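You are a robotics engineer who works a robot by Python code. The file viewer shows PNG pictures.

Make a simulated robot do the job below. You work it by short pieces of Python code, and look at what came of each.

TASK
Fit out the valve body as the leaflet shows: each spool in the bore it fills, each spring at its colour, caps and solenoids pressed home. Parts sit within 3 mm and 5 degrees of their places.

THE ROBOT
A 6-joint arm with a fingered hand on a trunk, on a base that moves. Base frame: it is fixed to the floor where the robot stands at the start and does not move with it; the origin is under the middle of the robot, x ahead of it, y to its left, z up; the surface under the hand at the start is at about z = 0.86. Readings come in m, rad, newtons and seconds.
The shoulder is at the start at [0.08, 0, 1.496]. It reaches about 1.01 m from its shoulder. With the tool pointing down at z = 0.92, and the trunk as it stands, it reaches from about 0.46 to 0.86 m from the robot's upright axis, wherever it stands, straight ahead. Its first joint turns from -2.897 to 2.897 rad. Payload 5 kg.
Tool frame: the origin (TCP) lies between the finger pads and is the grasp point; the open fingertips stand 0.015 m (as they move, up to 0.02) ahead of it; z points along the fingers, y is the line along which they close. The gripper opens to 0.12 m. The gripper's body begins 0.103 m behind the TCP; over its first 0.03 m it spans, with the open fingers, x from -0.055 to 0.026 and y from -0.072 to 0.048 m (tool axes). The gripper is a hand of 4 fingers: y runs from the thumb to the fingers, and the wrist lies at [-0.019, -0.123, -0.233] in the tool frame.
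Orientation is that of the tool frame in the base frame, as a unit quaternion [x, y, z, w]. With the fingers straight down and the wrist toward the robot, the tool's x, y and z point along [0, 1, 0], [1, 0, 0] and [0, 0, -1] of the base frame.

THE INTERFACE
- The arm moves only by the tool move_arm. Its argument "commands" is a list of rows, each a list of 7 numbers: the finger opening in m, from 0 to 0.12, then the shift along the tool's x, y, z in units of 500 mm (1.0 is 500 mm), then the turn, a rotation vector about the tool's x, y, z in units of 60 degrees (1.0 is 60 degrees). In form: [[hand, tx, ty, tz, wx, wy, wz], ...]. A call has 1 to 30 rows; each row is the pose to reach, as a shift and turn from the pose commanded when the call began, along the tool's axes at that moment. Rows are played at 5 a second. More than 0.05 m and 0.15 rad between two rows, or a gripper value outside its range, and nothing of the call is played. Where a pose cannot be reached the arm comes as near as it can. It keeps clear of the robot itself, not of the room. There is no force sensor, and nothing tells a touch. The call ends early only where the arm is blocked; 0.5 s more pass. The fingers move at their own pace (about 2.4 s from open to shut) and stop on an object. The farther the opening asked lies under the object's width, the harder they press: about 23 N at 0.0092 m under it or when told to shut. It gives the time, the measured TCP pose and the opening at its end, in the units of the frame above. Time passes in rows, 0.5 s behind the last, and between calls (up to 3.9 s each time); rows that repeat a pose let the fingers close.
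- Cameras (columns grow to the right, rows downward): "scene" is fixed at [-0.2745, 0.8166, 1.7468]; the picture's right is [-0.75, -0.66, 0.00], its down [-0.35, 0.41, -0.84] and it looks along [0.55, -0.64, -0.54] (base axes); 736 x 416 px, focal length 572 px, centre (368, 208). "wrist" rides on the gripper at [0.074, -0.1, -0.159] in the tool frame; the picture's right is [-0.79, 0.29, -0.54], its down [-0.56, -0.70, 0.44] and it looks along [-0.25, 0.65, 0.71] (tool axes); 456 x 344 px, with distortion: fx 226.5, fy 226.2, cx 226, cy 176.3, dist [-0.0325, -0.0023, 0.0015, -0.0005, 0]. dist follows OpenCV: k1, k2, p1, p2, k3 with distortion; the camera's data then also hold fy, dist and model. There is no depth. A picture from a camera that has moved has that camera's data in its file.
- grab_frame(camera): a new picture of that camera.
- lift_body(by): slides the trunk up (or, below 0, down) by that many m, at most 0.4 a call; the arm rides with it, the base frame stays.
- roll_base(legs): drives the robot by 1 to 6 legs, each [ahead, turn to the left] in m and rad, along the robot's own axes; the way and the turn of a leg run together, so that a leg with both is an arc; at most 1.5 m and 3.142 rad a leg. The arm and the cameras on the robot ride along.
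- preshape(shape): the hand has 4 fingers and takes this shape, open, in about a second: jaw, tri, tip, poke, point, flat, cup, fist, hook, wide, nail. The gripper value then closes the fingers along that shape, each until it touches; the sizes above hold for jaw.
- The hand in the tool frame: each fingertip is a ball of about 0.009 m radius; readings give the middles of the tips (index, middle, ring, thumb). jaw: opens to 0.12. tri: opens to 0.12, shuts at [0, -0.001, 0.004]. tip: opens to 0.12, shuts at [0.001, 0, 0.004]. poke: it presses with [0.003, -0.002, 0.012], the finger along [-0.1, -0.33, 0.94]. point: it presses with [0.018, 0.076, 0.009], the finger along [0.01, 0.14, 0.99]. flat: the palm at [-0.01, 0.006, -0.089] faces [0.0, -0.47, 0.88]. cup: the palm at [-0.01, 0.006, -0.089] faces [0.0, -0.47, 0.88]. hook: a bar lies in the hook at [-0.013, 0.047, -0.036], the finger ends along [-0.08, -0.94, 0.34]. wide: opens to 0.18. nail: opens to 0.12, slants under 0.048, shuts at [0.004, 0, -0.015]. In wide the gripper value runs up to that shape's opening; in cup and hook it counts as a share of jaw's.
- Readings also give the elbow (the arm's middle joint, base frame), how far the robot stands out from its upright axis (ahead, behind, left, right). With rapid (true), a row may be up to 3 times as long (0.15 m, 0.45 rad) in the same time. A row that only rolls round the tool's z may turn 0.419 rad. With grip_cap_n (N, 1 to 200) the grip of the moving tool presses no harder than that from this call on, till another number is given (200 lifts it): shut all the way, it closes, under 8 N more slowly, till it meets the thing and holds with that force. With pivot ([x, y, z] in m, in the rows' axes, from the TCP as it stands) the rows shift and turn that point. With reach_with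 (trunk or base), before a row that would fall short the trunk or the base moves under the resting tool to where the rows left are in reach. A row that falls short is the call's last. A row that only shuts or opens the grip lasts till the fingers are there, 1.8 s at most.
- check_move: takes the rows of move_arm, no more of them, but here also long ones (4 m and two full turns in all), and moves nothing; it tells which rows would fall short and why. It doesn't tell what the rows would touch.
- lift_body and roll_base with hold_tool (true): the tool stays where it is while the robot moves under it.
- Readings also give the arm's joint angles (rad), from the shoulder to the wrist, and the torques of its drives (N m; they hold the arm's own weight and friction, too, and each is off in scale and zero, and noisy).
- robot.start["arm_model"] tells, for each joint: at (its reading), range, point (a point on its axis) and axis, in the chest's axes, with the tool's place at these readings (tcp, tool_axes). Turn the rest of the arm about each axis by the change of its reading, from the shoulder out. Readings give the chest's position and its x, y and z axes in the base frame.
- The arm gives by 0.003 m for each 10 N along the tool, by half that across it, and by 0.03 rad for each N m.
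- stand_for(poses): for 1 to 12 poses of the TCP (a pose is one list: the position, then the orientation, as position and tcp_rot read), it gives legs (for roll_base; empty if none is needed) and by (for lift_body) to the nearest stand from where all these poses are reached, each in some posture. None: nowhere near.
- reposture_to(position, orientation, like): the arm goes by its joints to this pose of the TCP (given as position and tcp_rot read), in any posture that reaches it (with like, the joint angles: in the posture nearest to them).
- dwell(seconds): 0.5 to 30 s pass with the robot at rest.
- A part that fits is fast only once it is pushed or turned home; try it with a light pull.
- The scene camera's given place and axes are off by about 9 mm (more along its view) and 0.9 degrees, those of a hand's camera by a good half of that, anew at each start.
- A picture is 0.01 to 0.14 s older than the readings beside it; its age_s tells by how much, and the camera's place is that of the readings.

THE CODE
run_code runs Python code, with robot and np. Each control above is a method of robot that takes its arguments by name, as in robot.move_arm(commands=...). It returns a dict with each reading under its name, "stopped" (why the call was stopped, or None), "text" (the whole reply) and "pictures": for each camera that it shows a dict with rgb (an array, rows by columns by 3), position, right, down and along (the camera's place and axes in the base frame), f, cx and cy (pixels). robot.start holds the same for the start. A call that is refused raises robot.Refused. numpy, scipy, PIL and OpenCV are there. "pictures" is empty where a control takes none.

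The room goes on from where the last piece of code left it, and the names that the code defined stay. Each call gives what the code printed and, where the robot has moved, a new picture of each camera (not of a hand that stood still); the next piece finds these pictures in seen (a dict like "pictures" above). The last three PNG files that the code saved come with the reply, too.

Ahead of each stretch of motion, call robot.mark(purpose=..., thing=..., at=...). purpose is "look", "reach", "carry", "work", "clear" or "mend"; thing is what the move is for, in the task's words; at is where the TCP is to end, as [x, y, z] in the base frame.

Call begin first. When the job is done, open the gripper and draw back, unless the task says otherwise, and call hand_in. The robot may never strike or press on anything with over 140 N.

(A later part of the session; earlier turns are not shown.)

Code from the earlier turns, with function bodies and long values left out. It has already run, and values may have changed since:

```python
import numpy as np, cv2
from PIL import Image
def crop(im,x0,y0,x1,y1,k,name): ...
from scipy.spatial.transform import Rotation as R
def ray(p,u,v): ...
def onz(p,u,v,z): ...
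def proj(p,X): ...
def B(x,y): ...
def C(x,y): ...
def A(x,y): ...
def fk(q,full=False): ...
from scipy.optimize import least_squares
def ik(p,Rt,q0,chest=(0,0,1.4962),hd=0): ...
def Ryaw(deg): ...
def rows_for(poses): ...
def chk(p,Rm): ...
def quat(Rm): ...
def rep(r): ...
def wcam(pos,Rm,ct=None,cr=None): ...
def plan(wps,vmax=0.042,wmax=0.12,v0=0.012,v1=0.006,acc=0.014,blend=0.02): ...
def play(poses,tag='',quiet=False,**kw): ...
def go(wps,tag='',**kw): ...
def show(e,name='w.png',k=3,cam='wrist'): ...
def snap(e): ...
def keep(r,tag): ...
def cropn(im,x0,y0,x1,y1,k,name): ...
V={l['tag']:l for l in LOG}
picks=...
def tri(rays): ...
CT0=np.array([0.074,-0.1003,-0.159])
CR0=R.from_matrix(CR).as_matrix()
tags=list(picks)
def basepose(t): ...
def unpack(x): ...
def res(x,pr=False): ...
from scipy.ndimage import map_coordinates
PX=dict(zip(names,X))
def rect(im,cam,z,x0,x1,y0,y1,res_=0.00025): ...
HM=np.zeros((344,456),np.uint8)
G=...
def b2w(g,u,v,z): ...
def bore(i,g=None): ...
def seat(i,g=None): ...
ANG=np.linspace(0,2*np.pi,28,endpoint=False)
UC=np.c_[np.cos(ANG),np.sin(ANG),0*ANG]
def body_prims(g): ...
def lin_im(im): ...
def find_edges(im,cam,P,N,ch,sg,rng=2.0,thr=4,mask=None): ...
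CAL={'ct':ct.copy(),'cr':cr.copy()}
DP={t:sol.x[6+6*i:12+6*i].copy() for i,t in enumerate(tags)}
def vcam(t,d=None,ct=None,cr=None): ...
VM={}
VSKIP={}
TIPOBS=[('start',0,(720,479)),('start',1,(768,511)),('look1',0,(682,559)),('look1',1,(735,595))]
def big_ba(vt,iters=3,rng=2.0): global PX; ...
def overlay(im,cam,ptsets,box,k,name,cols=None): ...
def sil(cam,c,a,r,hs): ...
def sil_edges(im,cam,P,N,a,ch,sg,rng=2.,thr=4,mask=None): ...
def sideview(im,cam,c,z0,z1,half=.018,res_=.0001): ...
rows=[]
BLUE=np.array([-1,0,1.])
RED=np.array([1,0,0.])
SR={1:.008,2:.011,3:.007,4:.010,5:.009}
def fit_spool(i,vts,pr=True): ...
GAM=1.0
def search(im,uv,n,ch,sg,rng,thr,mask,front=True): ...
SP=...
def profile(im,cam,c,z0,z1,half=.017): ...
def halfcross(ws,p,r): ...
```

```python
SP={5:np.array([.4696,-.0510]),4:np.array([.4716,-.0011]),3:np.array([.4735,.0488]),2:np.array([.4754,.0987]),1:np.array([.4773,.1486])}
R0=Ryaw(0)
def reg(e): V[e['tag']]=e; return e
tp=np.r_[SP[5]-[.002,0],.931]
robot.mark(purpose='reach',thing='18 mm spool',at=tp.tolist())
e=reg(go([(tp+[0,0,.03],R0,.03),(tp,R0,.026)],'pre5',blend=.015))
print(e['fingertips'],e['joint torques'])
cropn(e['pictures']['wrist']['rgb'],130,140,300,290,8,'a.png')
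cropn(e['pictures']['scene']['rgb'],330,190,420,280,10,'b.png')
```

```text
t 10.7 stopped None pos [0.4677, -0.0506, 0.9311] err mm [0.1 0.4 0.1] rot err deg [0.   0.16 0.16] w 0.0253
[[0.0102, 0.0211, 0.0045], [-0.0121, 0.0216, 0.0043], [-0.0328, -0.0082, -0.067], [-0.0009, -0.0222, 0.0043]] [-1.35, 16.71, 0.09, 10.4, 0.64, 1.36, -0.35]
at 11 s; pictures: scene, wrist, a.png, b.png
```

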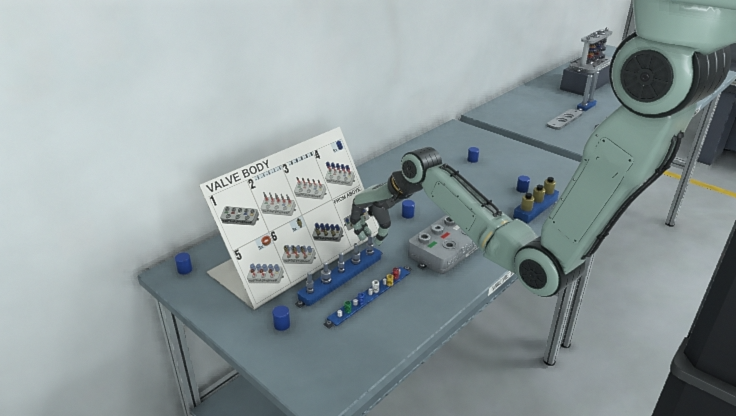

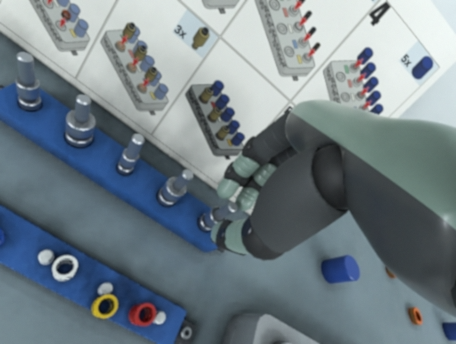

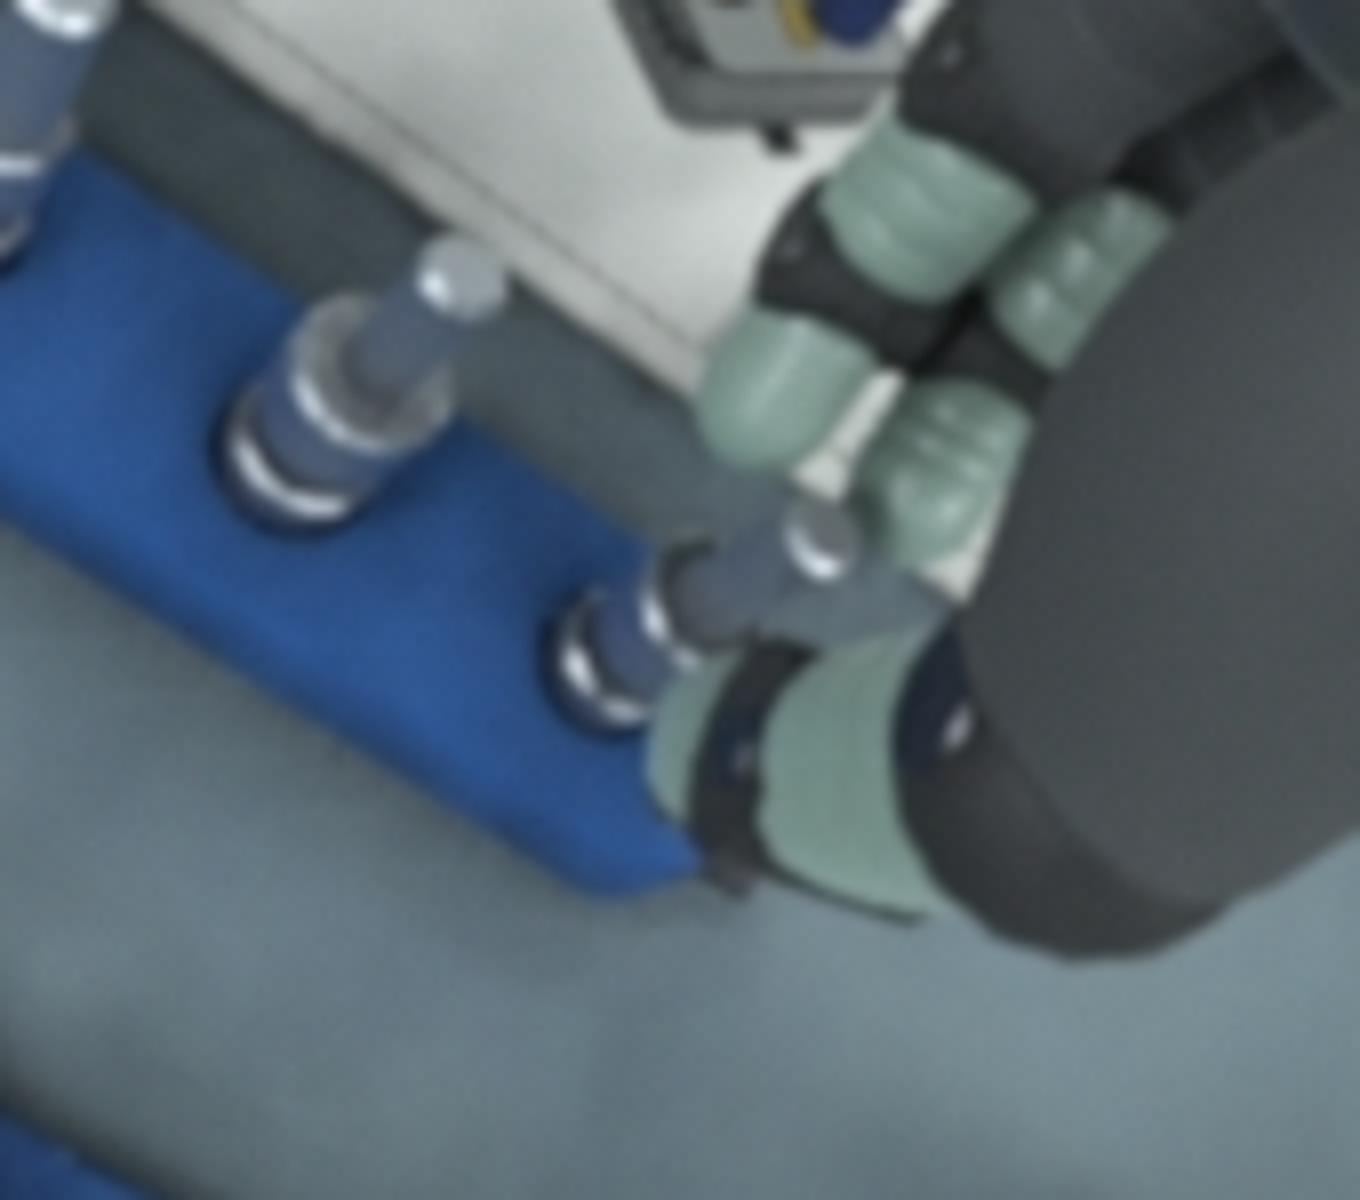

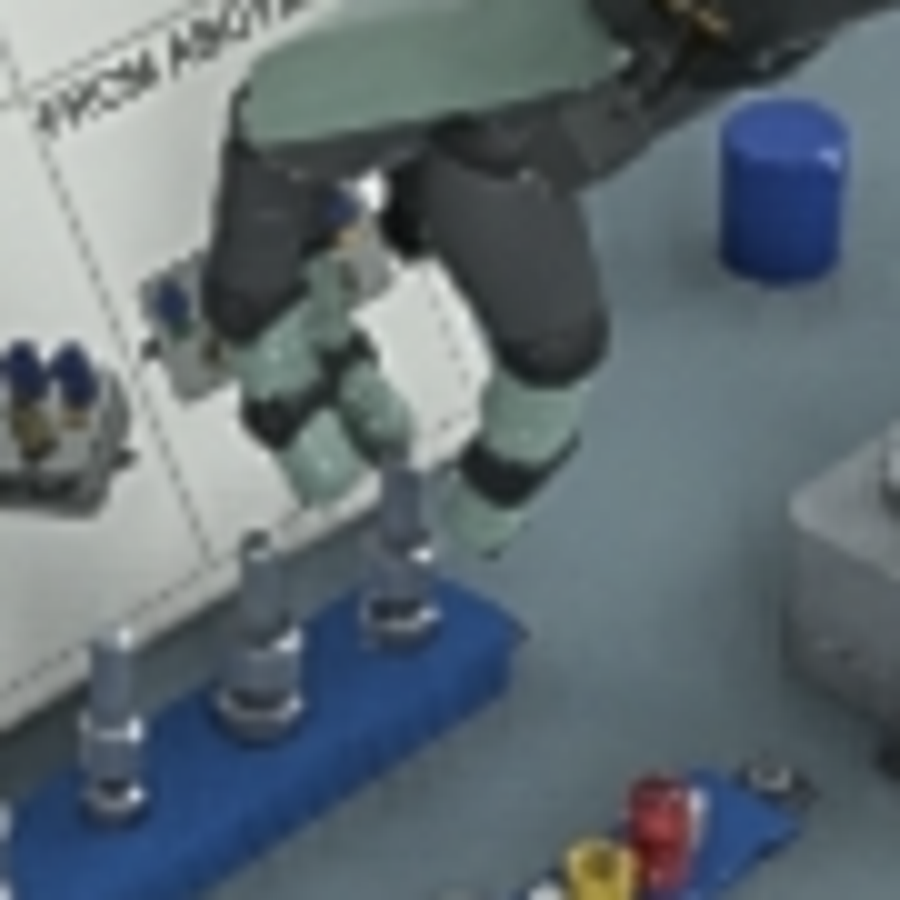

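```python
def spool_pts(c,r,dz=0):
    c=np.r_[c[:2],dz]
    return [c+[0,0,.935]+UC*.005,c+[0,0,.910]+UC*r,c+[0,0,.8895]+UC*r]
def ball_pts(cam,c,r=.009):
    v=c-cam['position']; v/=np.linalg.norm(v); a=np.cross(v,[0,0,1.]); a/=np.linalg.norm(a); b=np.cross(v,a)
    return c+r*(np.outer(np.cos(ANG),a)+np.outer(np.sin(ANG),b))
def tips_w(t):
    p_,R_=V[t]['cmd'][:2]; d=DP.get(t,np.zeros(6)); return p_+d[:3]+np.array(V[t]['fingertips'])@(R.from_rotvec(d[3:]).as_matrix()@R_).T
cam=vcam('pre5'); im=e['pictures']['wrist']['rgb']
ps=sum([spool_pts(SP[i],SR[i]) for i in range(1,6)],[])+[ball_pts(cam,c) for c in tips_w('pre5')[[0,1,3]]]
overlay(im,cam,ps,(150,150,290,270),10,'a.png')
overlay(im,cam,ps+[PX[n] for n in PX],(0,20,200,200),7,'b.png')
overlay(im,cam,[PX[n] for n in PX],(0,200,230,344),6,'c.png');
```

```text
at 11 s; pictures: a.png, b.png, c.png
```

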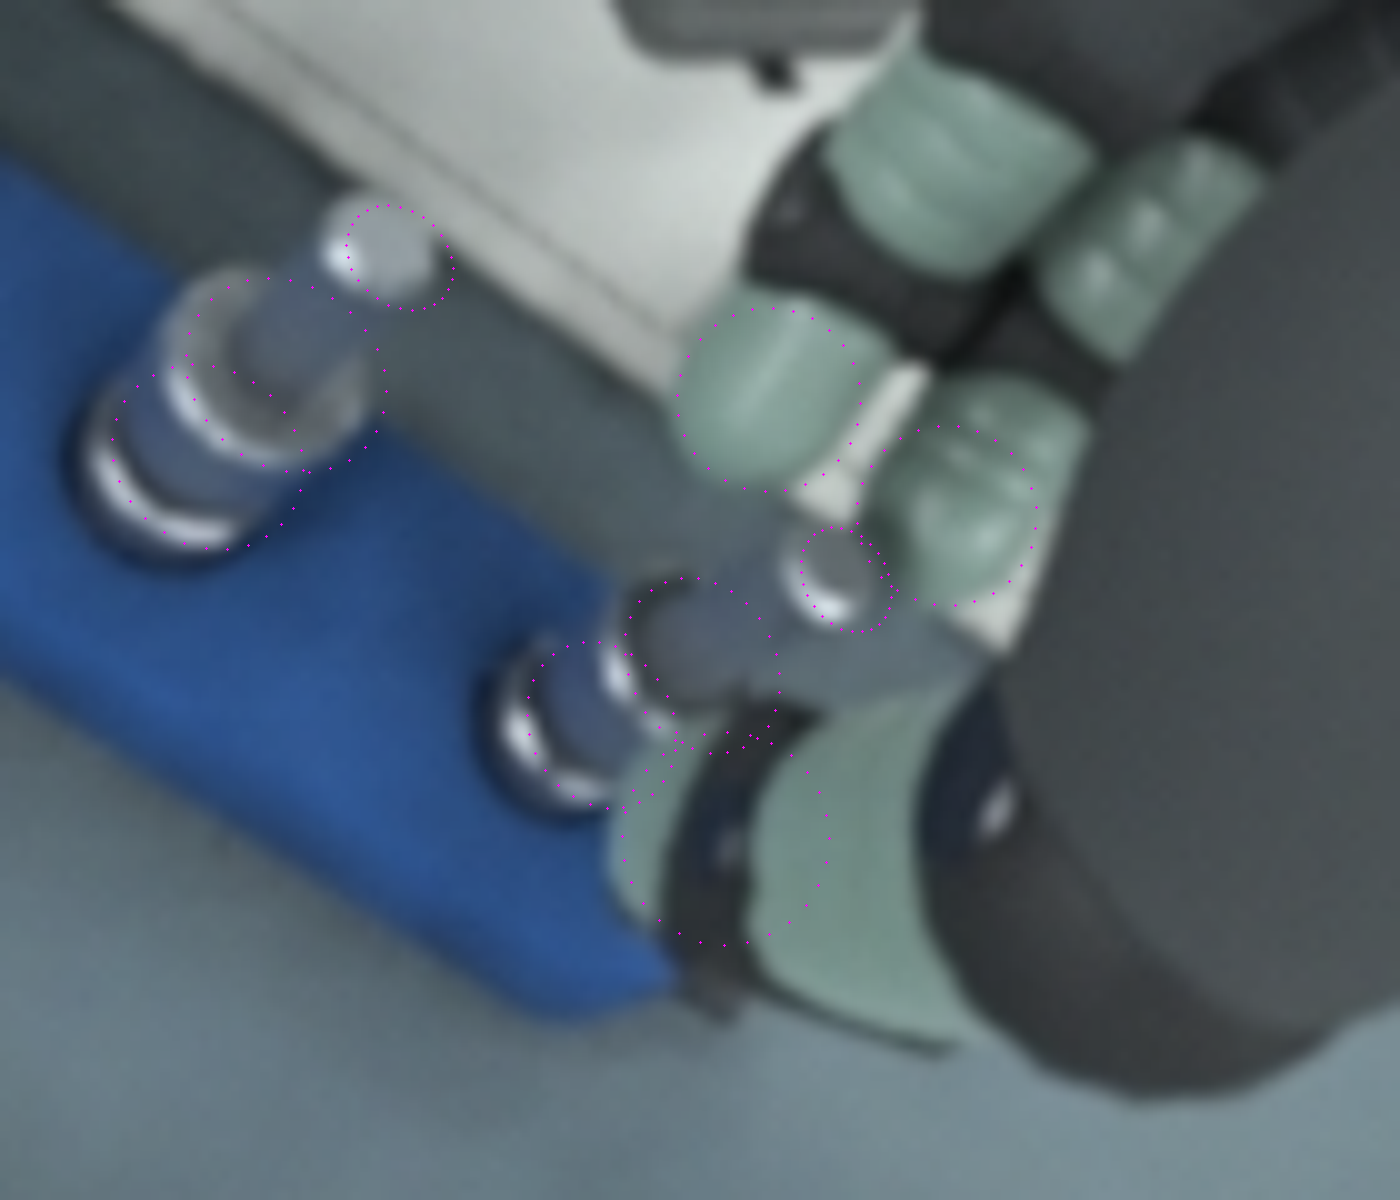

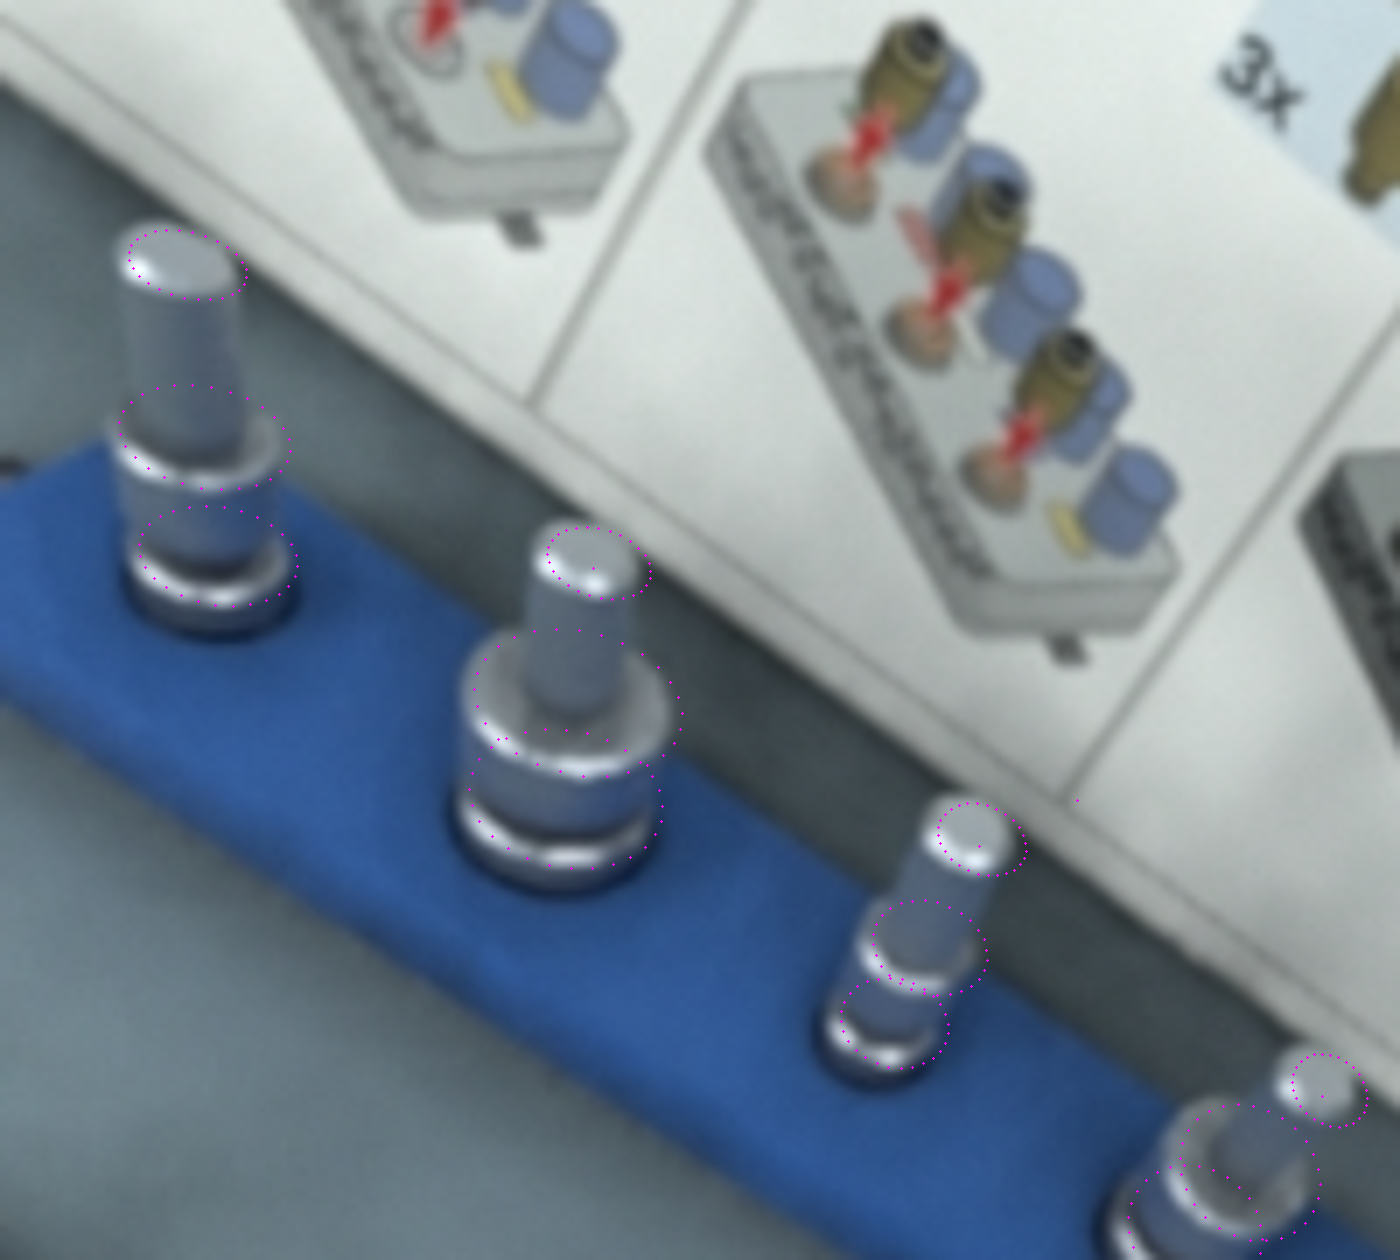

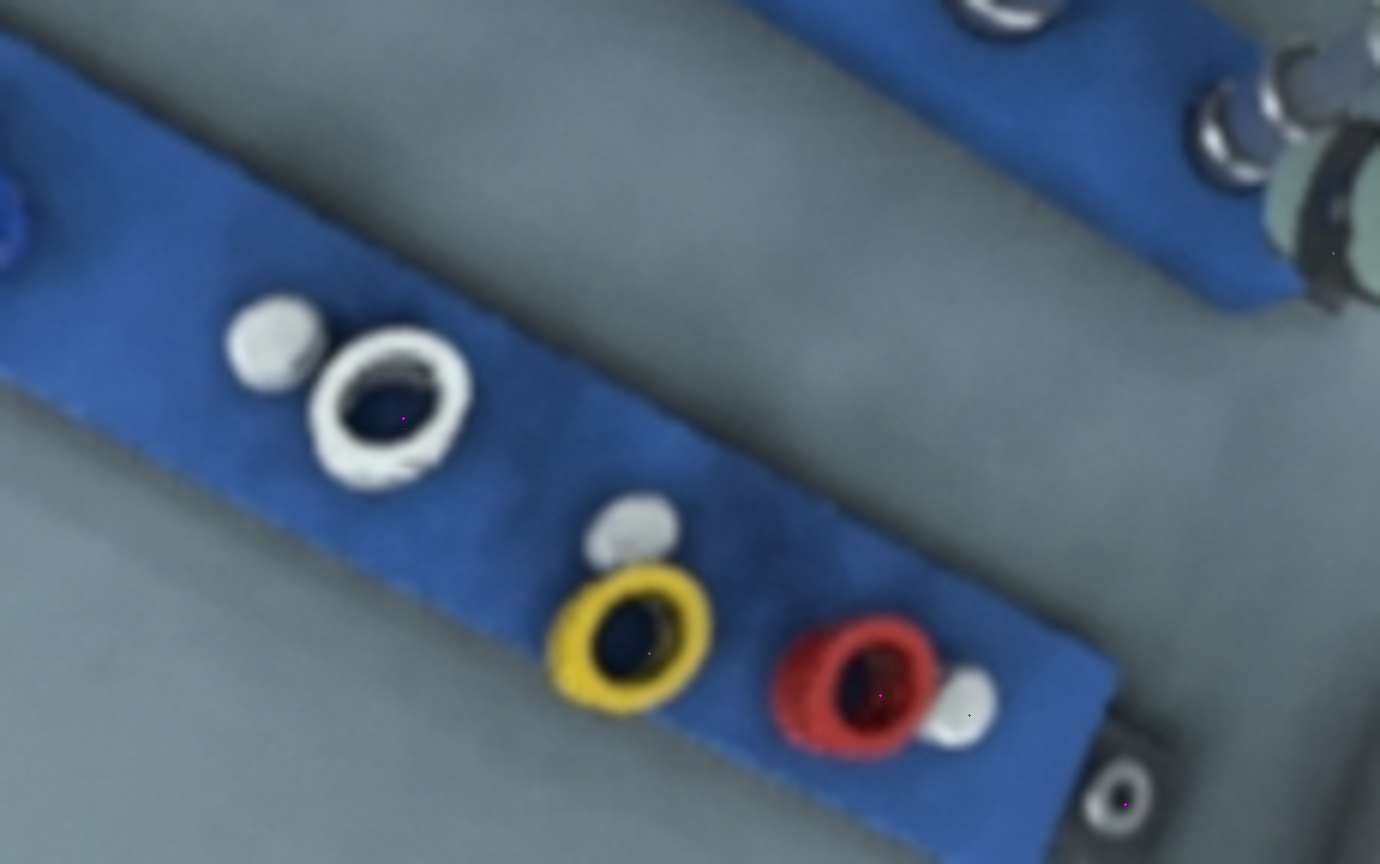

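```python
def P3(x,y,x0,y0,k): return (3*(x0+x/k),3*(y0+y/k))
picks['pre5']={'sp5':P3(828,571,150,150,10),'sp4':P3(379,244,150,150,10),'sp3':P3(968,833,0,20,7),'sp2':P3(587,557,0,20,7),'b67':P3(1061,800,0,20,7),'sw':P3(391,393,0,200,6),'sy':P3(647,631,0,200,6),'sr':P3(877,682,0,200,6),'peg5':P3(964,706,0,200,6),'sb':P3(1120,797,0,200,6),'b56':P3(528,406,0,20,7),'capA':(3*347.5,3*268.3)}
picks['look3']['b56']=P3(340,117,0,80,7); picks['look2']['b56']=(408,107)
PX['b56']=np.array([.541,.152,.875])
tags=tags+['pre5']; VSKIP['pre5']=list(body_prims(G))
big_ba(tags,2)
for n in ['sp5','sp4','sp3','sp2','ring1','capA','lbr']: print(n,PX[n])
def readings(t):
    e=V[t]; p_,R_=e['cmd'][:2]; w=e['pictures']['wrist']
    o=(w['position']-R_@CT0-p_)*1000
    Rc=np.stack([w['right'],w['down'],w['along']],1); rv=np.degrees(R.from_matrix(Rc@CR0.T@R_.T).as_rotvec())
    s_='%10s cam %s %s'%(t,o.round(1),rv.round(2))
    if 'position' in e:
        a,b=fk(e['joint angles']); Rh=R.from_euler('z',-.0013).as_matrix() if t!='start' else np.eye(3); c=np.array([-.171,-.0005,1.4955]) if t!='start' else np.array([0,0,1.496])
        s_+=' tcp %s fk %s %s'%(((np.array(e['position'])-p_)*1000).round(1),((Rh@a+c-p_)*1000).round(1),np.degrees(R.from_matrix(Rh@b@R_.T).as_rotvec()).round(2))
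    print(s_)
for t in tags: readings(t)
p_,R_=V['pre5']['cmd'][:2]; d=DP['pre5']; print('stem in tool',(R.from_rotvec(d[3:]).as_matrix()@R_).T@(PX['sp5']-p_-d[:3]))
```

```text
start [ 0.46 -0.65 -1.19] [ 0.09 -0.19  0.09] 0 
afterroll [ 0.13 -0.35  0.61] [-0.01  0.03  0.01] 98 0.21
look1 [0.23 0.77 0.42] [ 0.06  0.02 -0.15] 526 0.19
look2 [-0.26 -0.21 -0.82] [-0.25  0.12 -0.02] 374 0.19
look3 [ 0.42  0.73 -0.52] [0.09 0.14 0.02] 24 0.18
pre5 [-0.72 -0.64  0.47] [-0.13 -0.29  0.04] 0 
ct [ 0.074  -0.113  -0.1604] +- [1.1 1.8 1.9] rot [0.45 0.16 0.05] +- [0.19 0.12 0.19]
{'bx': 375.26, 'by': -261.9, 'th': -39.79, 'd': 53.98, 'zb': 918.14, 'zt': 907.27, 'rb': 14.86, 'r0': 8.92, 'r1': 7.0, 'r2': 10.93, 'r3': 7.94, 'r4': 9.85, 'px': -25.8, 'pw': 5.82, 'pl': 14.82, 'sx': -57.69, 'sd': 80.19, 'rs': 18.84, 'zs': 909.28, 'rh': 8.88, 'zh': 906.72, 'sy': -0.01, 'py': 0.06}
sp5 [ 0.4701 -0.0505  0.9332]
sp4 [ 0.4725 -0.0001  0.9328]
sp3 [0.4736 0.0498 0.9338]
sp2 [0.4762 0.1001 0.933 ]
ring1 [ 0.6716 -0.395   0.8685]
capA [ 0.5238 -0.2762  0.8964]
lbr [ 0.5256 -0.1568  0.8643]
     start cam [-0.3  0.6 -0.2] [-0.  0. -0.] tcp [0. 0. 0.] fk [ 0.2  0.2 -1.1] [ 0.03  0.14 -0.11]
 afterroll cam [-1.1 -0.2 -0.9] [ 0.01 -0.    0.17]
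     look1 cam [0.4 1.1 0.4] [-0.01 -0.01  0.04] tcp [1.7 2.1 1.1] fk [ 0.5 -0.2  0.3] [-0.03 -0.02 -0.07]
     look2 cam [ 1.2 -0.1 -1.5] [-0.2   0.14  0.21] tcp [ 0.4  0.7 -1. ] fk [ 0.3 -1.1 -1.4] [-0.19  0.15  0.08]
     look3 cam [0.1 1.3 0.5] [ 0.03  0.15 -0.07] tcp [ 2.1  2.6 -0.2] fk [ 0.9  0.4 -1. ] [-0.02  0.2  -0.15]
      pre5 cam [ 0.2 -0.4 -0.2] [-0.09  0.09  0.09] tcp [0.1 0.4 0.1] fk [ 0.5 -2.  -0. ] [-0.03  0.17 -0.13]
stem in tool [ 0.0012  0.0032 -0.0017]
at 11 s; pictures: none, as the robot has not moved
```

```python
CHEST=[np.array([-.171,-.0005,1.4955]),-.0013]
def meas(e):
    """fused pose deviation from the commanded pose: (dp, drot), and its sigmas"""
    p_,R_=e['cmd'][:2]; w=e['pictures']['wrist']
    Rc=np.stack([w['right'],w['down'],w['along']],1); rv=[R.from_matrix(Rc@CR0.T@R_.T).as_rotvec()]
    if 'position' not in e: return np.r_[w['position']-R_@CT0-p_,rv[0]],.0008,.0018
    rv.append(R.from_matrix(R.from_quat(e['tcp_rot']).as_matrix()@R_.T).as_rotvec())
    rv=np.mean(rv,0); Rr=R.from_rotvec(rv).as_matrix()@R_
    dp=[w['position']-Rr@CT0-p_,np.array(e['position'])-p_]
    return np.r_[np.mean(dp,0),rv],.0006,.0014
import inspect
def big_ba(vt,iters=3,rng=2.0):
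    gk=list(G); nm=sorted({n for t in picks for n in picks[t] if sum(n in picks[u] for u in picks if u in vt)>1 and n not in('bg','br','bw','bb') and not(n[0] in 'grw' and n[1].isdigit())})
    MS={t:meas(V[t]) for t in vt}
    for t in vt:
        if t not in DP: DP[t]=MS[t][0].copy()
    for it in range(iters):
        prim=body_prims(G); obs={}
        for t in vt:
            obs[t]=[]
            if t in('start',): continue
            for n,(P,N,ch,sg) in prim.items():
                if n in VSKIP.get(t,()): continue
                e_,n_,ok,b=find_edges(V[t]['pictures']['wrist']['rgb'],vcam(t),P,N,ch,sg,rng if it else rng+1,mask=VM.get(t,HM))
                if ok.sum()>=5: obs[t].append((n,ok,e_[ok],n_[ok]))
        x0=np.r_[CAL['ct']-CT0,R.from_matrix(CAL['cr']@CR0.T).as_rotvec(),np.concatenate([DP[t] for t in vt]),[G[k] for k in gk],np.concatenate([PX[n] for n in nm])]
        o1=6+6*len(vt); o2=o1+len(gk)
        def f(x,pr=False):
            ct=CT0+x[:3]; cr=R.from_rotvec(x[3:6]).as_matrix()@CR0; g=dict(zip(gk,x[o1:o2])); X=x[o2:].reshape(-1,3); prim=body_prims(g)
            out=[x[:3]/0.006,x[3:6]/0.008]
            c0=wcam([0,0,0],np.eye(3),ct,cr)
            for t,k,uv in TIPOBS: out.append((proj(c0,np.array(V[t]['fingertips'][k]))[0]-np.array(uv)/3)/1.0)
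            for i,t in enumerate(vt):
                d=x[6+6*i:12+6*i]; cam=vcam(t,d,ct,cr); m,sp,sr=MS[t]
                out+=[(d-m)[:3]/sp,(d-m)[3:]/sr]
                ns=[n for n in picks.get(t,{}) if n in nm]
                if ns: out.append((proj(cam,X[[nm.index(n) for n in ns]])-np.array([picks[t][n] for n in ns])/3).ravel()/0.5)
                rr=[]
                if obs[t]:
                    uv=proj(cam,np.vstack([prim[n][0][ok] for n,ok,_,_ in obs[t]])); rr=np.sum((uv-np.vstack([o[2] for o in obs[t]]))*np.vstack([o[3] for o in obs[t]]),1); out.append(rr/0.6)
                if pr: print(t,(d[:3]*1000).round(2),'vs reading',((d-m)[:3]*1000).round(2),np.degrees((d-m)[3:]).round(2),len(rr),np.std(rr).round(2) if len(rr) else '')
            return np.concatenate(out)
        so=least_squares(f,x0,loss='soft_l1',f_scale=2,x_scale=1e-3,max_nfev=12); x=so.x
        CAL['ct']=CT0+x[:3]; CAL['cr']=R.from_rotvec(x[3:6]).as_matrix()@CR0
        for i,t in enumerate(vt): DP[t]=x[6+6*i:12+6*i].copy()
        G.update(zip(gk,map(float,x[o1:o2]))); PX.update(zip(nm,x[o2:].reshape(-1,3)))
    f(x,True); sd=np.sqrt(np.diag(np.linalg.pinv(so.jac.T@so.jac)))
    print('ct',CAL['ct'],'+-',(sd[:3]*1000).round(1),'rot',np.degrees(x[3:6]).round(2),'+-',np.degrees(sd[3:6]).round(2))
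    print({k:round(G[k]*1000,2) for k in G})
TIPOBS+=[('pre5',0,P3(765,397,150,150,10)),('pre5',1,P3(948,517,150,150,10)),('pre5',3,P3(712,835,150,150,10))]
big_ba(tags,2)
for n in ['sp5','sp4','sp3','sp2','ring1','capA','lbr']: print(n,PX[n])
def tpose(t):
    p_,R_=V[t]['cmd'][:2]; d=DP[t] if t in DP else meas(V[t])[0]; return p_+d[:3],R.from_rotvec(d[3:]).as_matrix()@R_
p_,R_=tpose('pre5'); print('stem in tool',R_.T@(PX['sp5']-p_))
```

```text
start [ 0.    0.33 -0.39] vs reading [ 0.15  0.03 -0.29] [ 0.04 -0.06  0.03] 0 
afterroll [-0.28  0.16  0.05] vs reading [0.82 0.39 0.95] [ 0.05 -0.01 -0.02] 98 0.2
look1 [0.98 1.88 0.21] vs reading [-0.09  0.27 -0.55] [ 0.02  0.01 -0.03] 526 0.19
look2 [ 0.29  0.2  -1.14] vs reading [-0.27 -0.09  0.28] [-0.08  0.01 -0.08] 374 0.19
look3 [ 0.84  1.57 -0.47] vs reading [-0.05 -0.4  -0.48] [0.02 0.08 0.08] 24 0.19
pre5 [-0.11  0.01  0.41] vs reading [-0.17 -0.03  0.54] [-0.04 -0.07  0.01] 0 
ct [ 0.0734 -0.1126 -0.1593] +- [0.8 1.2 1.4] rot [0.3  0.18 0.12] +- [0.15 0.1  0.13]
{'bx': 376.66, 'by': -261.48, 'th': -38.41, 'd': 53.87, 'zb': 917.51, 'zt': 906.63, 'rb': 14.83, 'r0': 8.9, 'r1': 6.98, 'r2': 10.91, 'r3': 7.93, 'r4': 9.84, 'px': -25.73, 'pw': 5.81, 'pl': 14.79, 'sx': -57.57, 'sd': 79.97, 'rs': 18.79, 'zs': 908.72, 'rh': 8.86, 'zh': 906.17, 'sy': -0.0, 'py': 0.06}
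sp5 [ 0.4711 -0.0503  0.9327]
sp4 [0.4734 0.     0.9324]
sp3 [0.4745 0.0497 0.9336]
sp2 [0.4769 0.0998 0.9331]
ring1 [ 0.6718 -0.3937  0.869 ]
capA [ 0.525  -0.2757  0.8958]
lbr [ 0.5262 -0.1564  0.8646]
stem in tool [ 0.0007  0.0036 -0.0013]
at 11 s; pictures: none, as the robot has not moved
```

```python
tp=np.array([.4686,-.0497,.929])
e=reg(play([(tp,R0,.02),(tp,R0,0.0)],'grip5',grip_cap_n=10))
print(e['fingertips'],e['joint torques']); print(meas(e))
cropn(e['pictures']['wrist']['rgb'],150,150,290,270,10,'a.png')
cropn(e['pictures']['scene']['rgb'],330,190,420,280,10,'b.png')
```

```text
t 12.6 stopped None pos [0.4696, -0.0484, 0.9281] err mm [ 1.   1.3 -0.9] rot err deg [0.   0.16 0.16] w 0.0015
[[0.0109, 0.0044, 0.0038], [-0.0116, 0.0099, 0.0042], [-0.0336, -0.0082, -0.0679], [0.0004, -0.0084, 0.0019]] [-1.46, 17.3, -0.21, 11.15, 0.67, 1.32, -0.34]
(array([ 0.0003,  0.0014, -0.0016,  0.    ,  0.0027,  0.0013]), 0.0006, 0.0014)
at 13 s; pictures: scene, wrist, a.png, b.png
```

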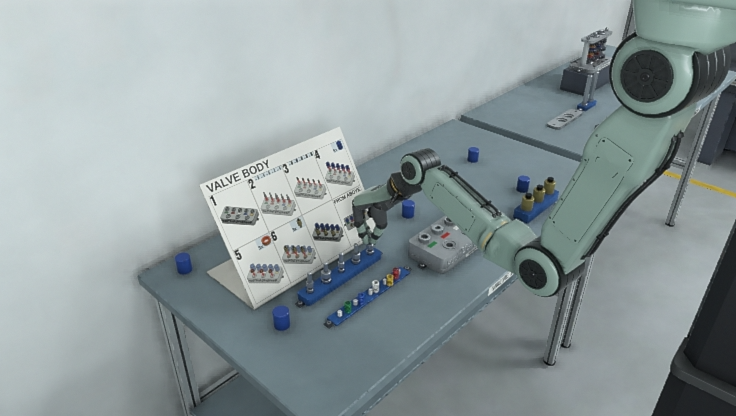

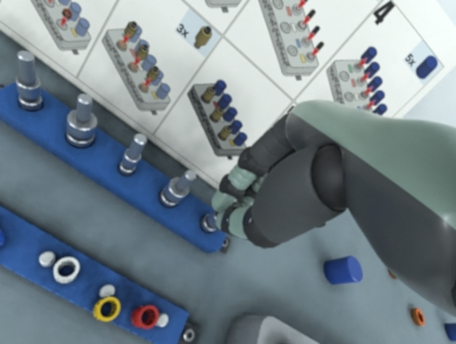

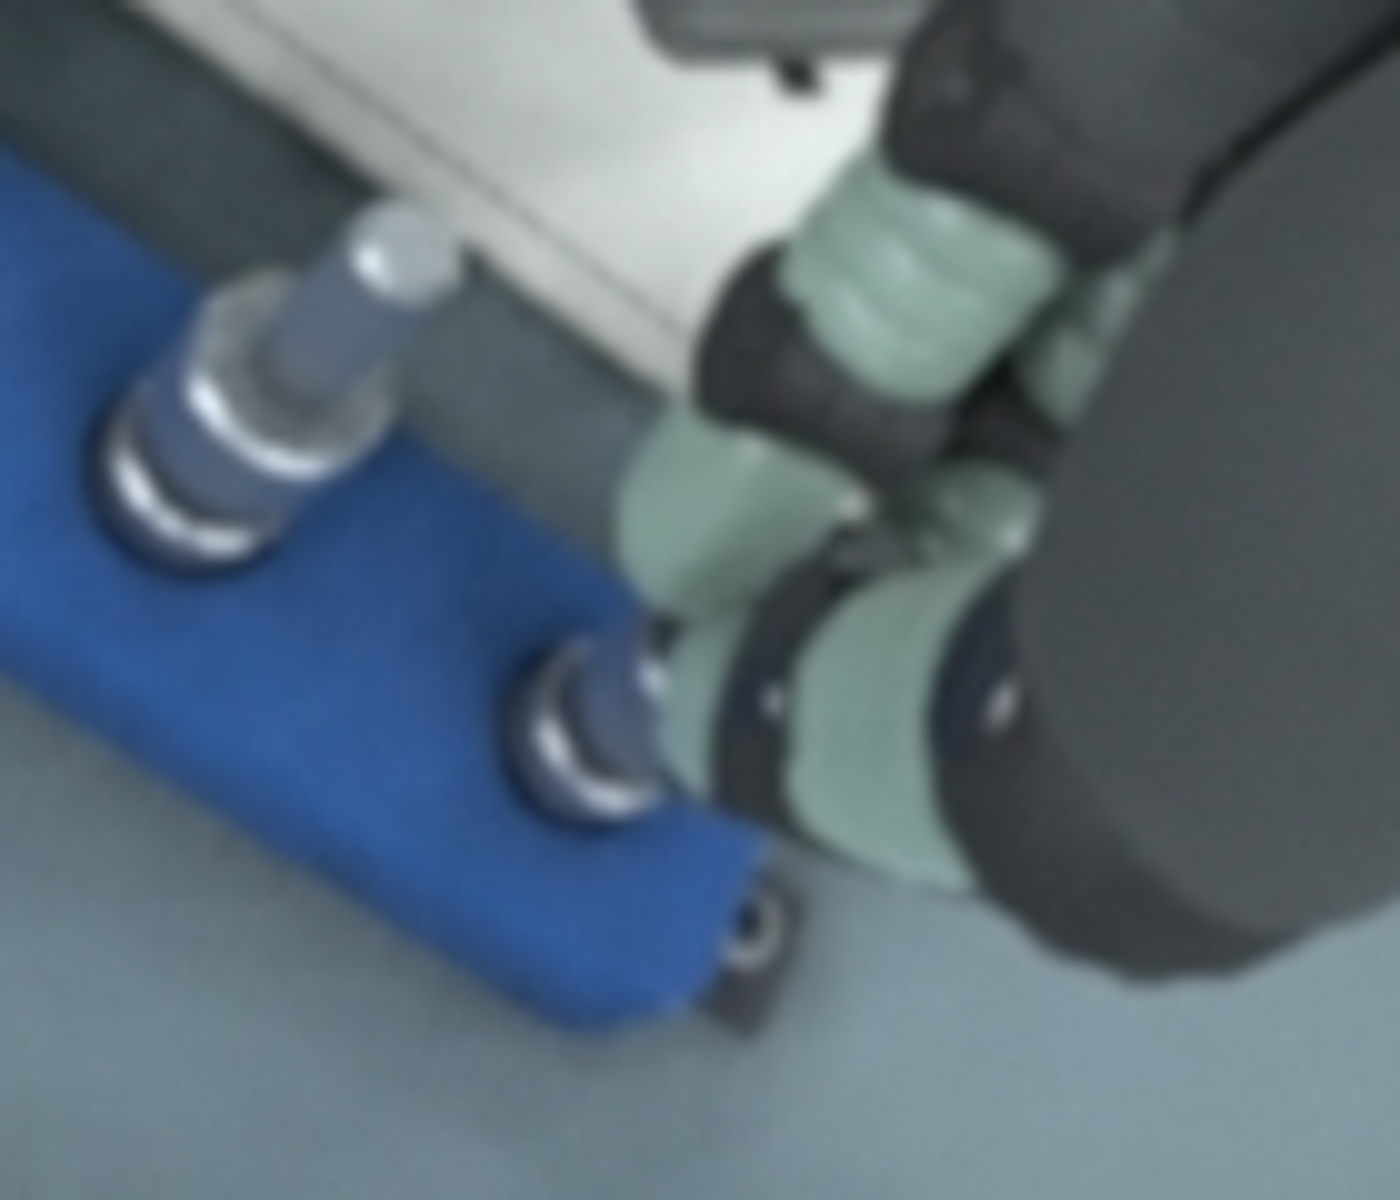

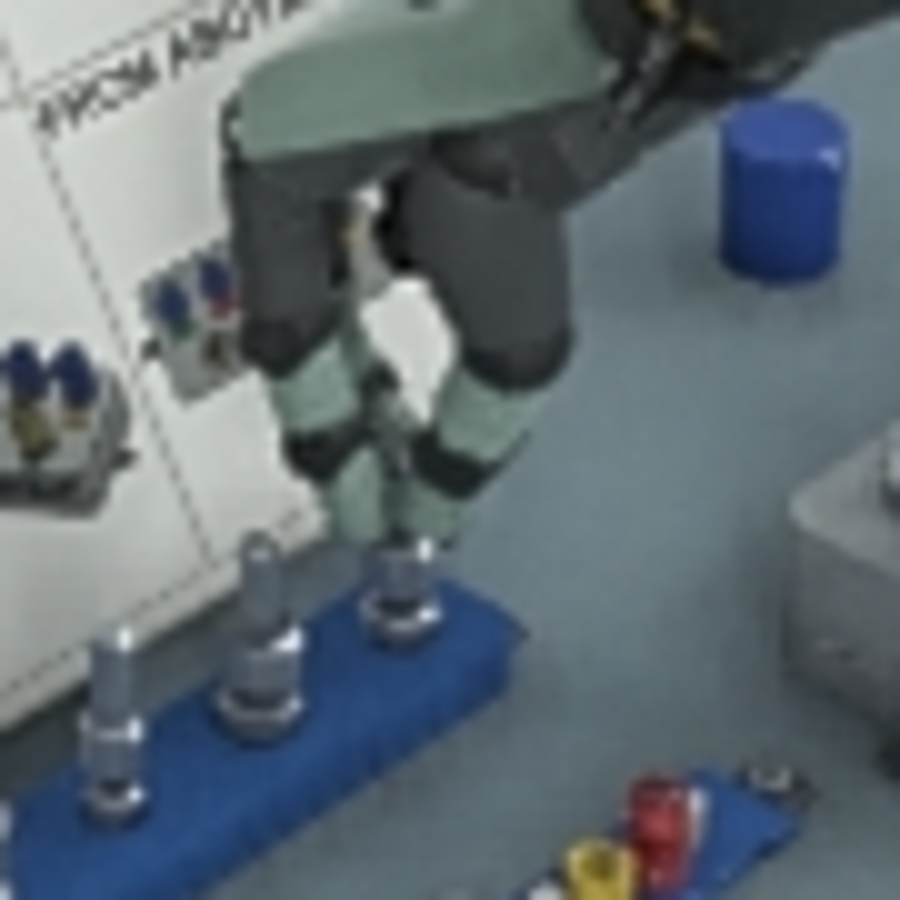

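```python
robot.mark(purpose='carry',thing='18 mm spool to the green bore',at=[.3772,-.1525,.935])
e=reg(go([(tp+[0,0,.05],R0,0.)],'lift5',v0=.006,acc=.006,v1=.008))
print(e['fingertips'],e['joint torques']); print(meas(e))
cropn(e['pictures']['wrist']['rgb'],150,150,290,270,10,'a.png')
cropn(e['pictures']['scene']['rgb'],330,190,420,280,10,'b.png')
```

```text
t 14.1 stopped None pos [0.4687, -0.0503, 0.979] err mm [ 0.1 -0.6 -0. ] rot err deg [-0.08  0.08  0.16] w 0.0002
[[0.0109, 0.0031, 0.0037], [-0.0122, 0.0067, 0.0034], [-0.0332, -0.0057, -0.0781], [-0.0006, -0.0032, 0.0007]] [-1.15, 17.18, -0.17, 10.75, 0.69, 1.16, -0.39]
(array([ 0.0004, -0.0011, -0.0001, -0.0004,  0.0021,  0.0017]), 0.0006, 0.0014)
at 15 s; pictures: scene, wrist, a.png, b.png
```

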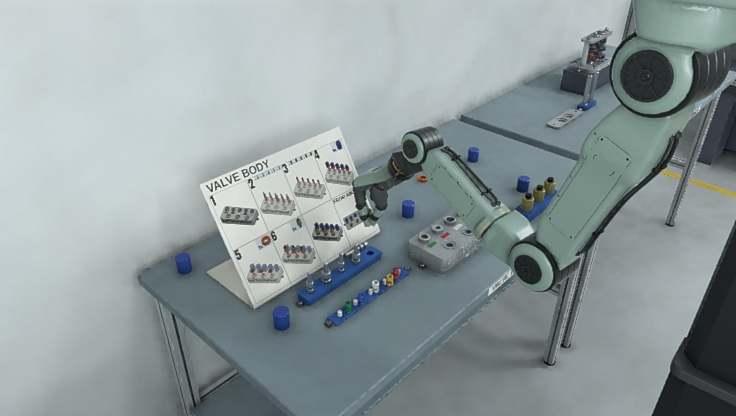

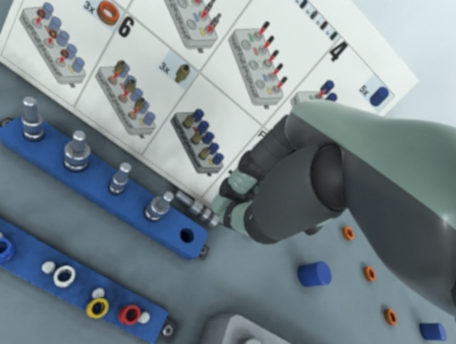

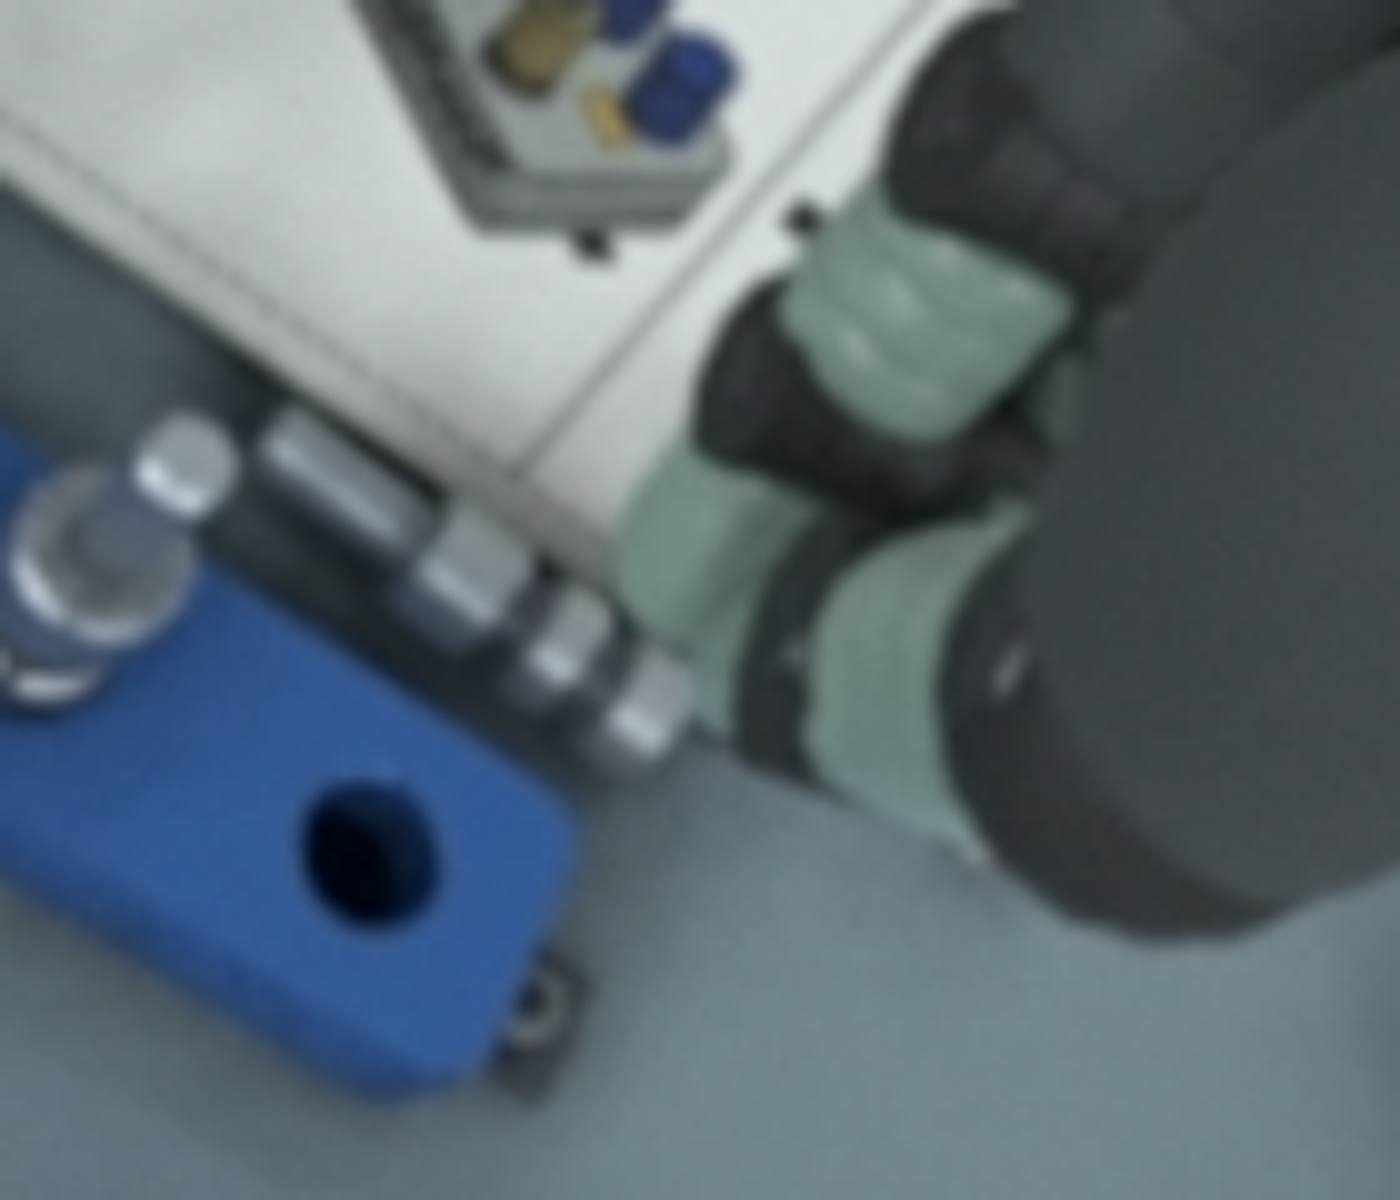

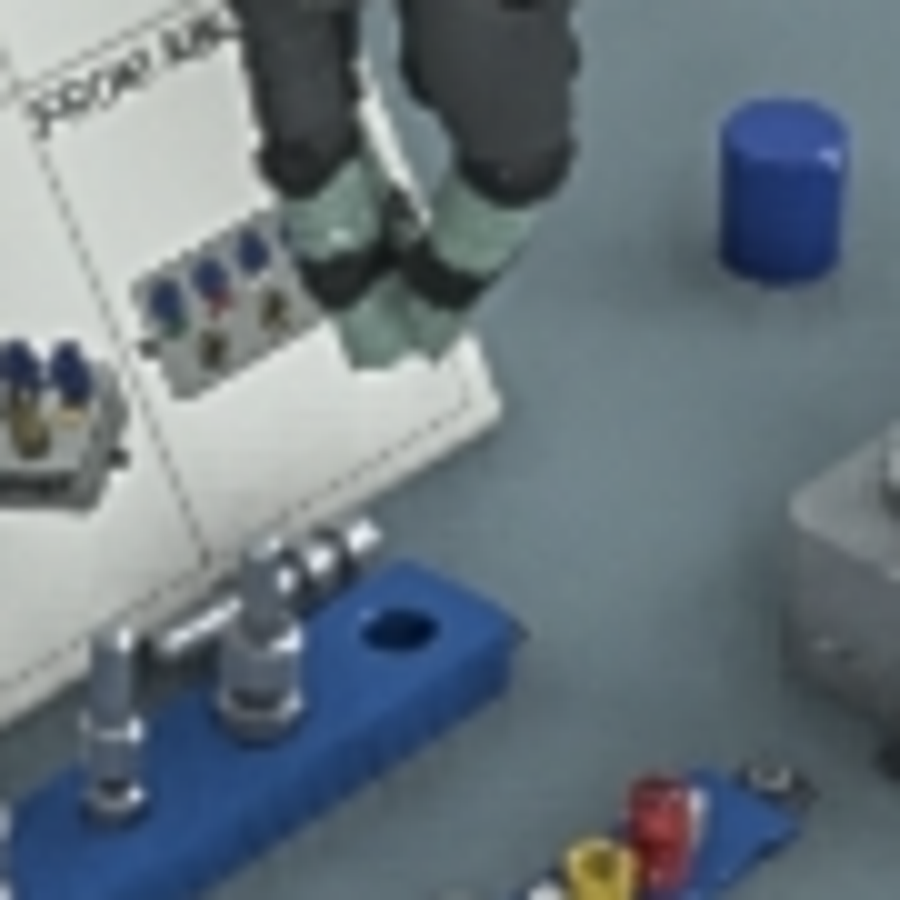

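```python
picks['lift5']={'sp4':P3(185,463,150,150,10),'rb':P3(531,1000,150,150,10),'sb':(3*168.2,3*329.3),'sp3':(3*126,3*167.7),'sp2':(3*78.6,3*136.3),'ring1':(3*348.5,3*233),'ring2':(3*369.6,3*273),'ring3':(3*391.4,3*316.5)}
DP['lift5']=meas(V['lift5'])[0]
cam=vcam('lift5'); im=V['lift5']['pictures']['wrist']['rgb']
for n,uv in picks['lift5'].items(): print(n,proj(cam,PX[n])[0]-np.array(uv)/3)
a=rect(im,cam,.870,.44,.57,-.12,.06,.00015)
def grid(I,x0,x1,y0,y1,res_,st=.01):
    I=I.copy()
    for x in np.arange(np.ceil(x0/st)*st,x1,st):
        r_=int((x1-x)/res_); cv2.line(I,(0,r_),(14,r_),(255,255,0),1); cv2.putText(I,'%d'%round(x*1000),(16,r_+4),0,.4,(255,255,0),1)
    for y in np.arange(np.ceil(y0/st)*st,y1,st):
        c_=int((y1-y)/res_); cv2.line(I,(c_,0),(c_,14),(255,255,0),1); cv2.putText(I,'%d'%round(y*1000),(c_-12,26),0,.4,(255,255,0),1)
        for x in np.arange(np.ceil(x0/st)*st,x1,st): cv2.circle(I,(c_,int((x1-x)/res_)),1,(255,255,0),-1)
    return I
Image.fromarray(grid(a,.44,.57,-.12,.06,.00015)).save('a.png')
b=rect(V['look3']['pictures']['wrist']['rgb'],vcam('look3'),.870,.44,.57,-.12,.06,.00015)
Image.fromarray(grid(b,.44,.57,-.12,.06,.00015)).save('b.png')
show(V['lift5'],'c.png')
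```

```text
sp4 [-0.6449  0.3791]
rb [-1.0687  0.3665]
sb [-0.6079  1.6644]
sp3 [-1.0032  0.0063]
sp2 [-0.1259 -0.655 ]
ring1 [0.462  0.7304]
ring2 [-0.2224  0.4805]
ring3 [-0.8878 -0.049 ]
at 15 s; pictures: a.png, b.png, c.png
```

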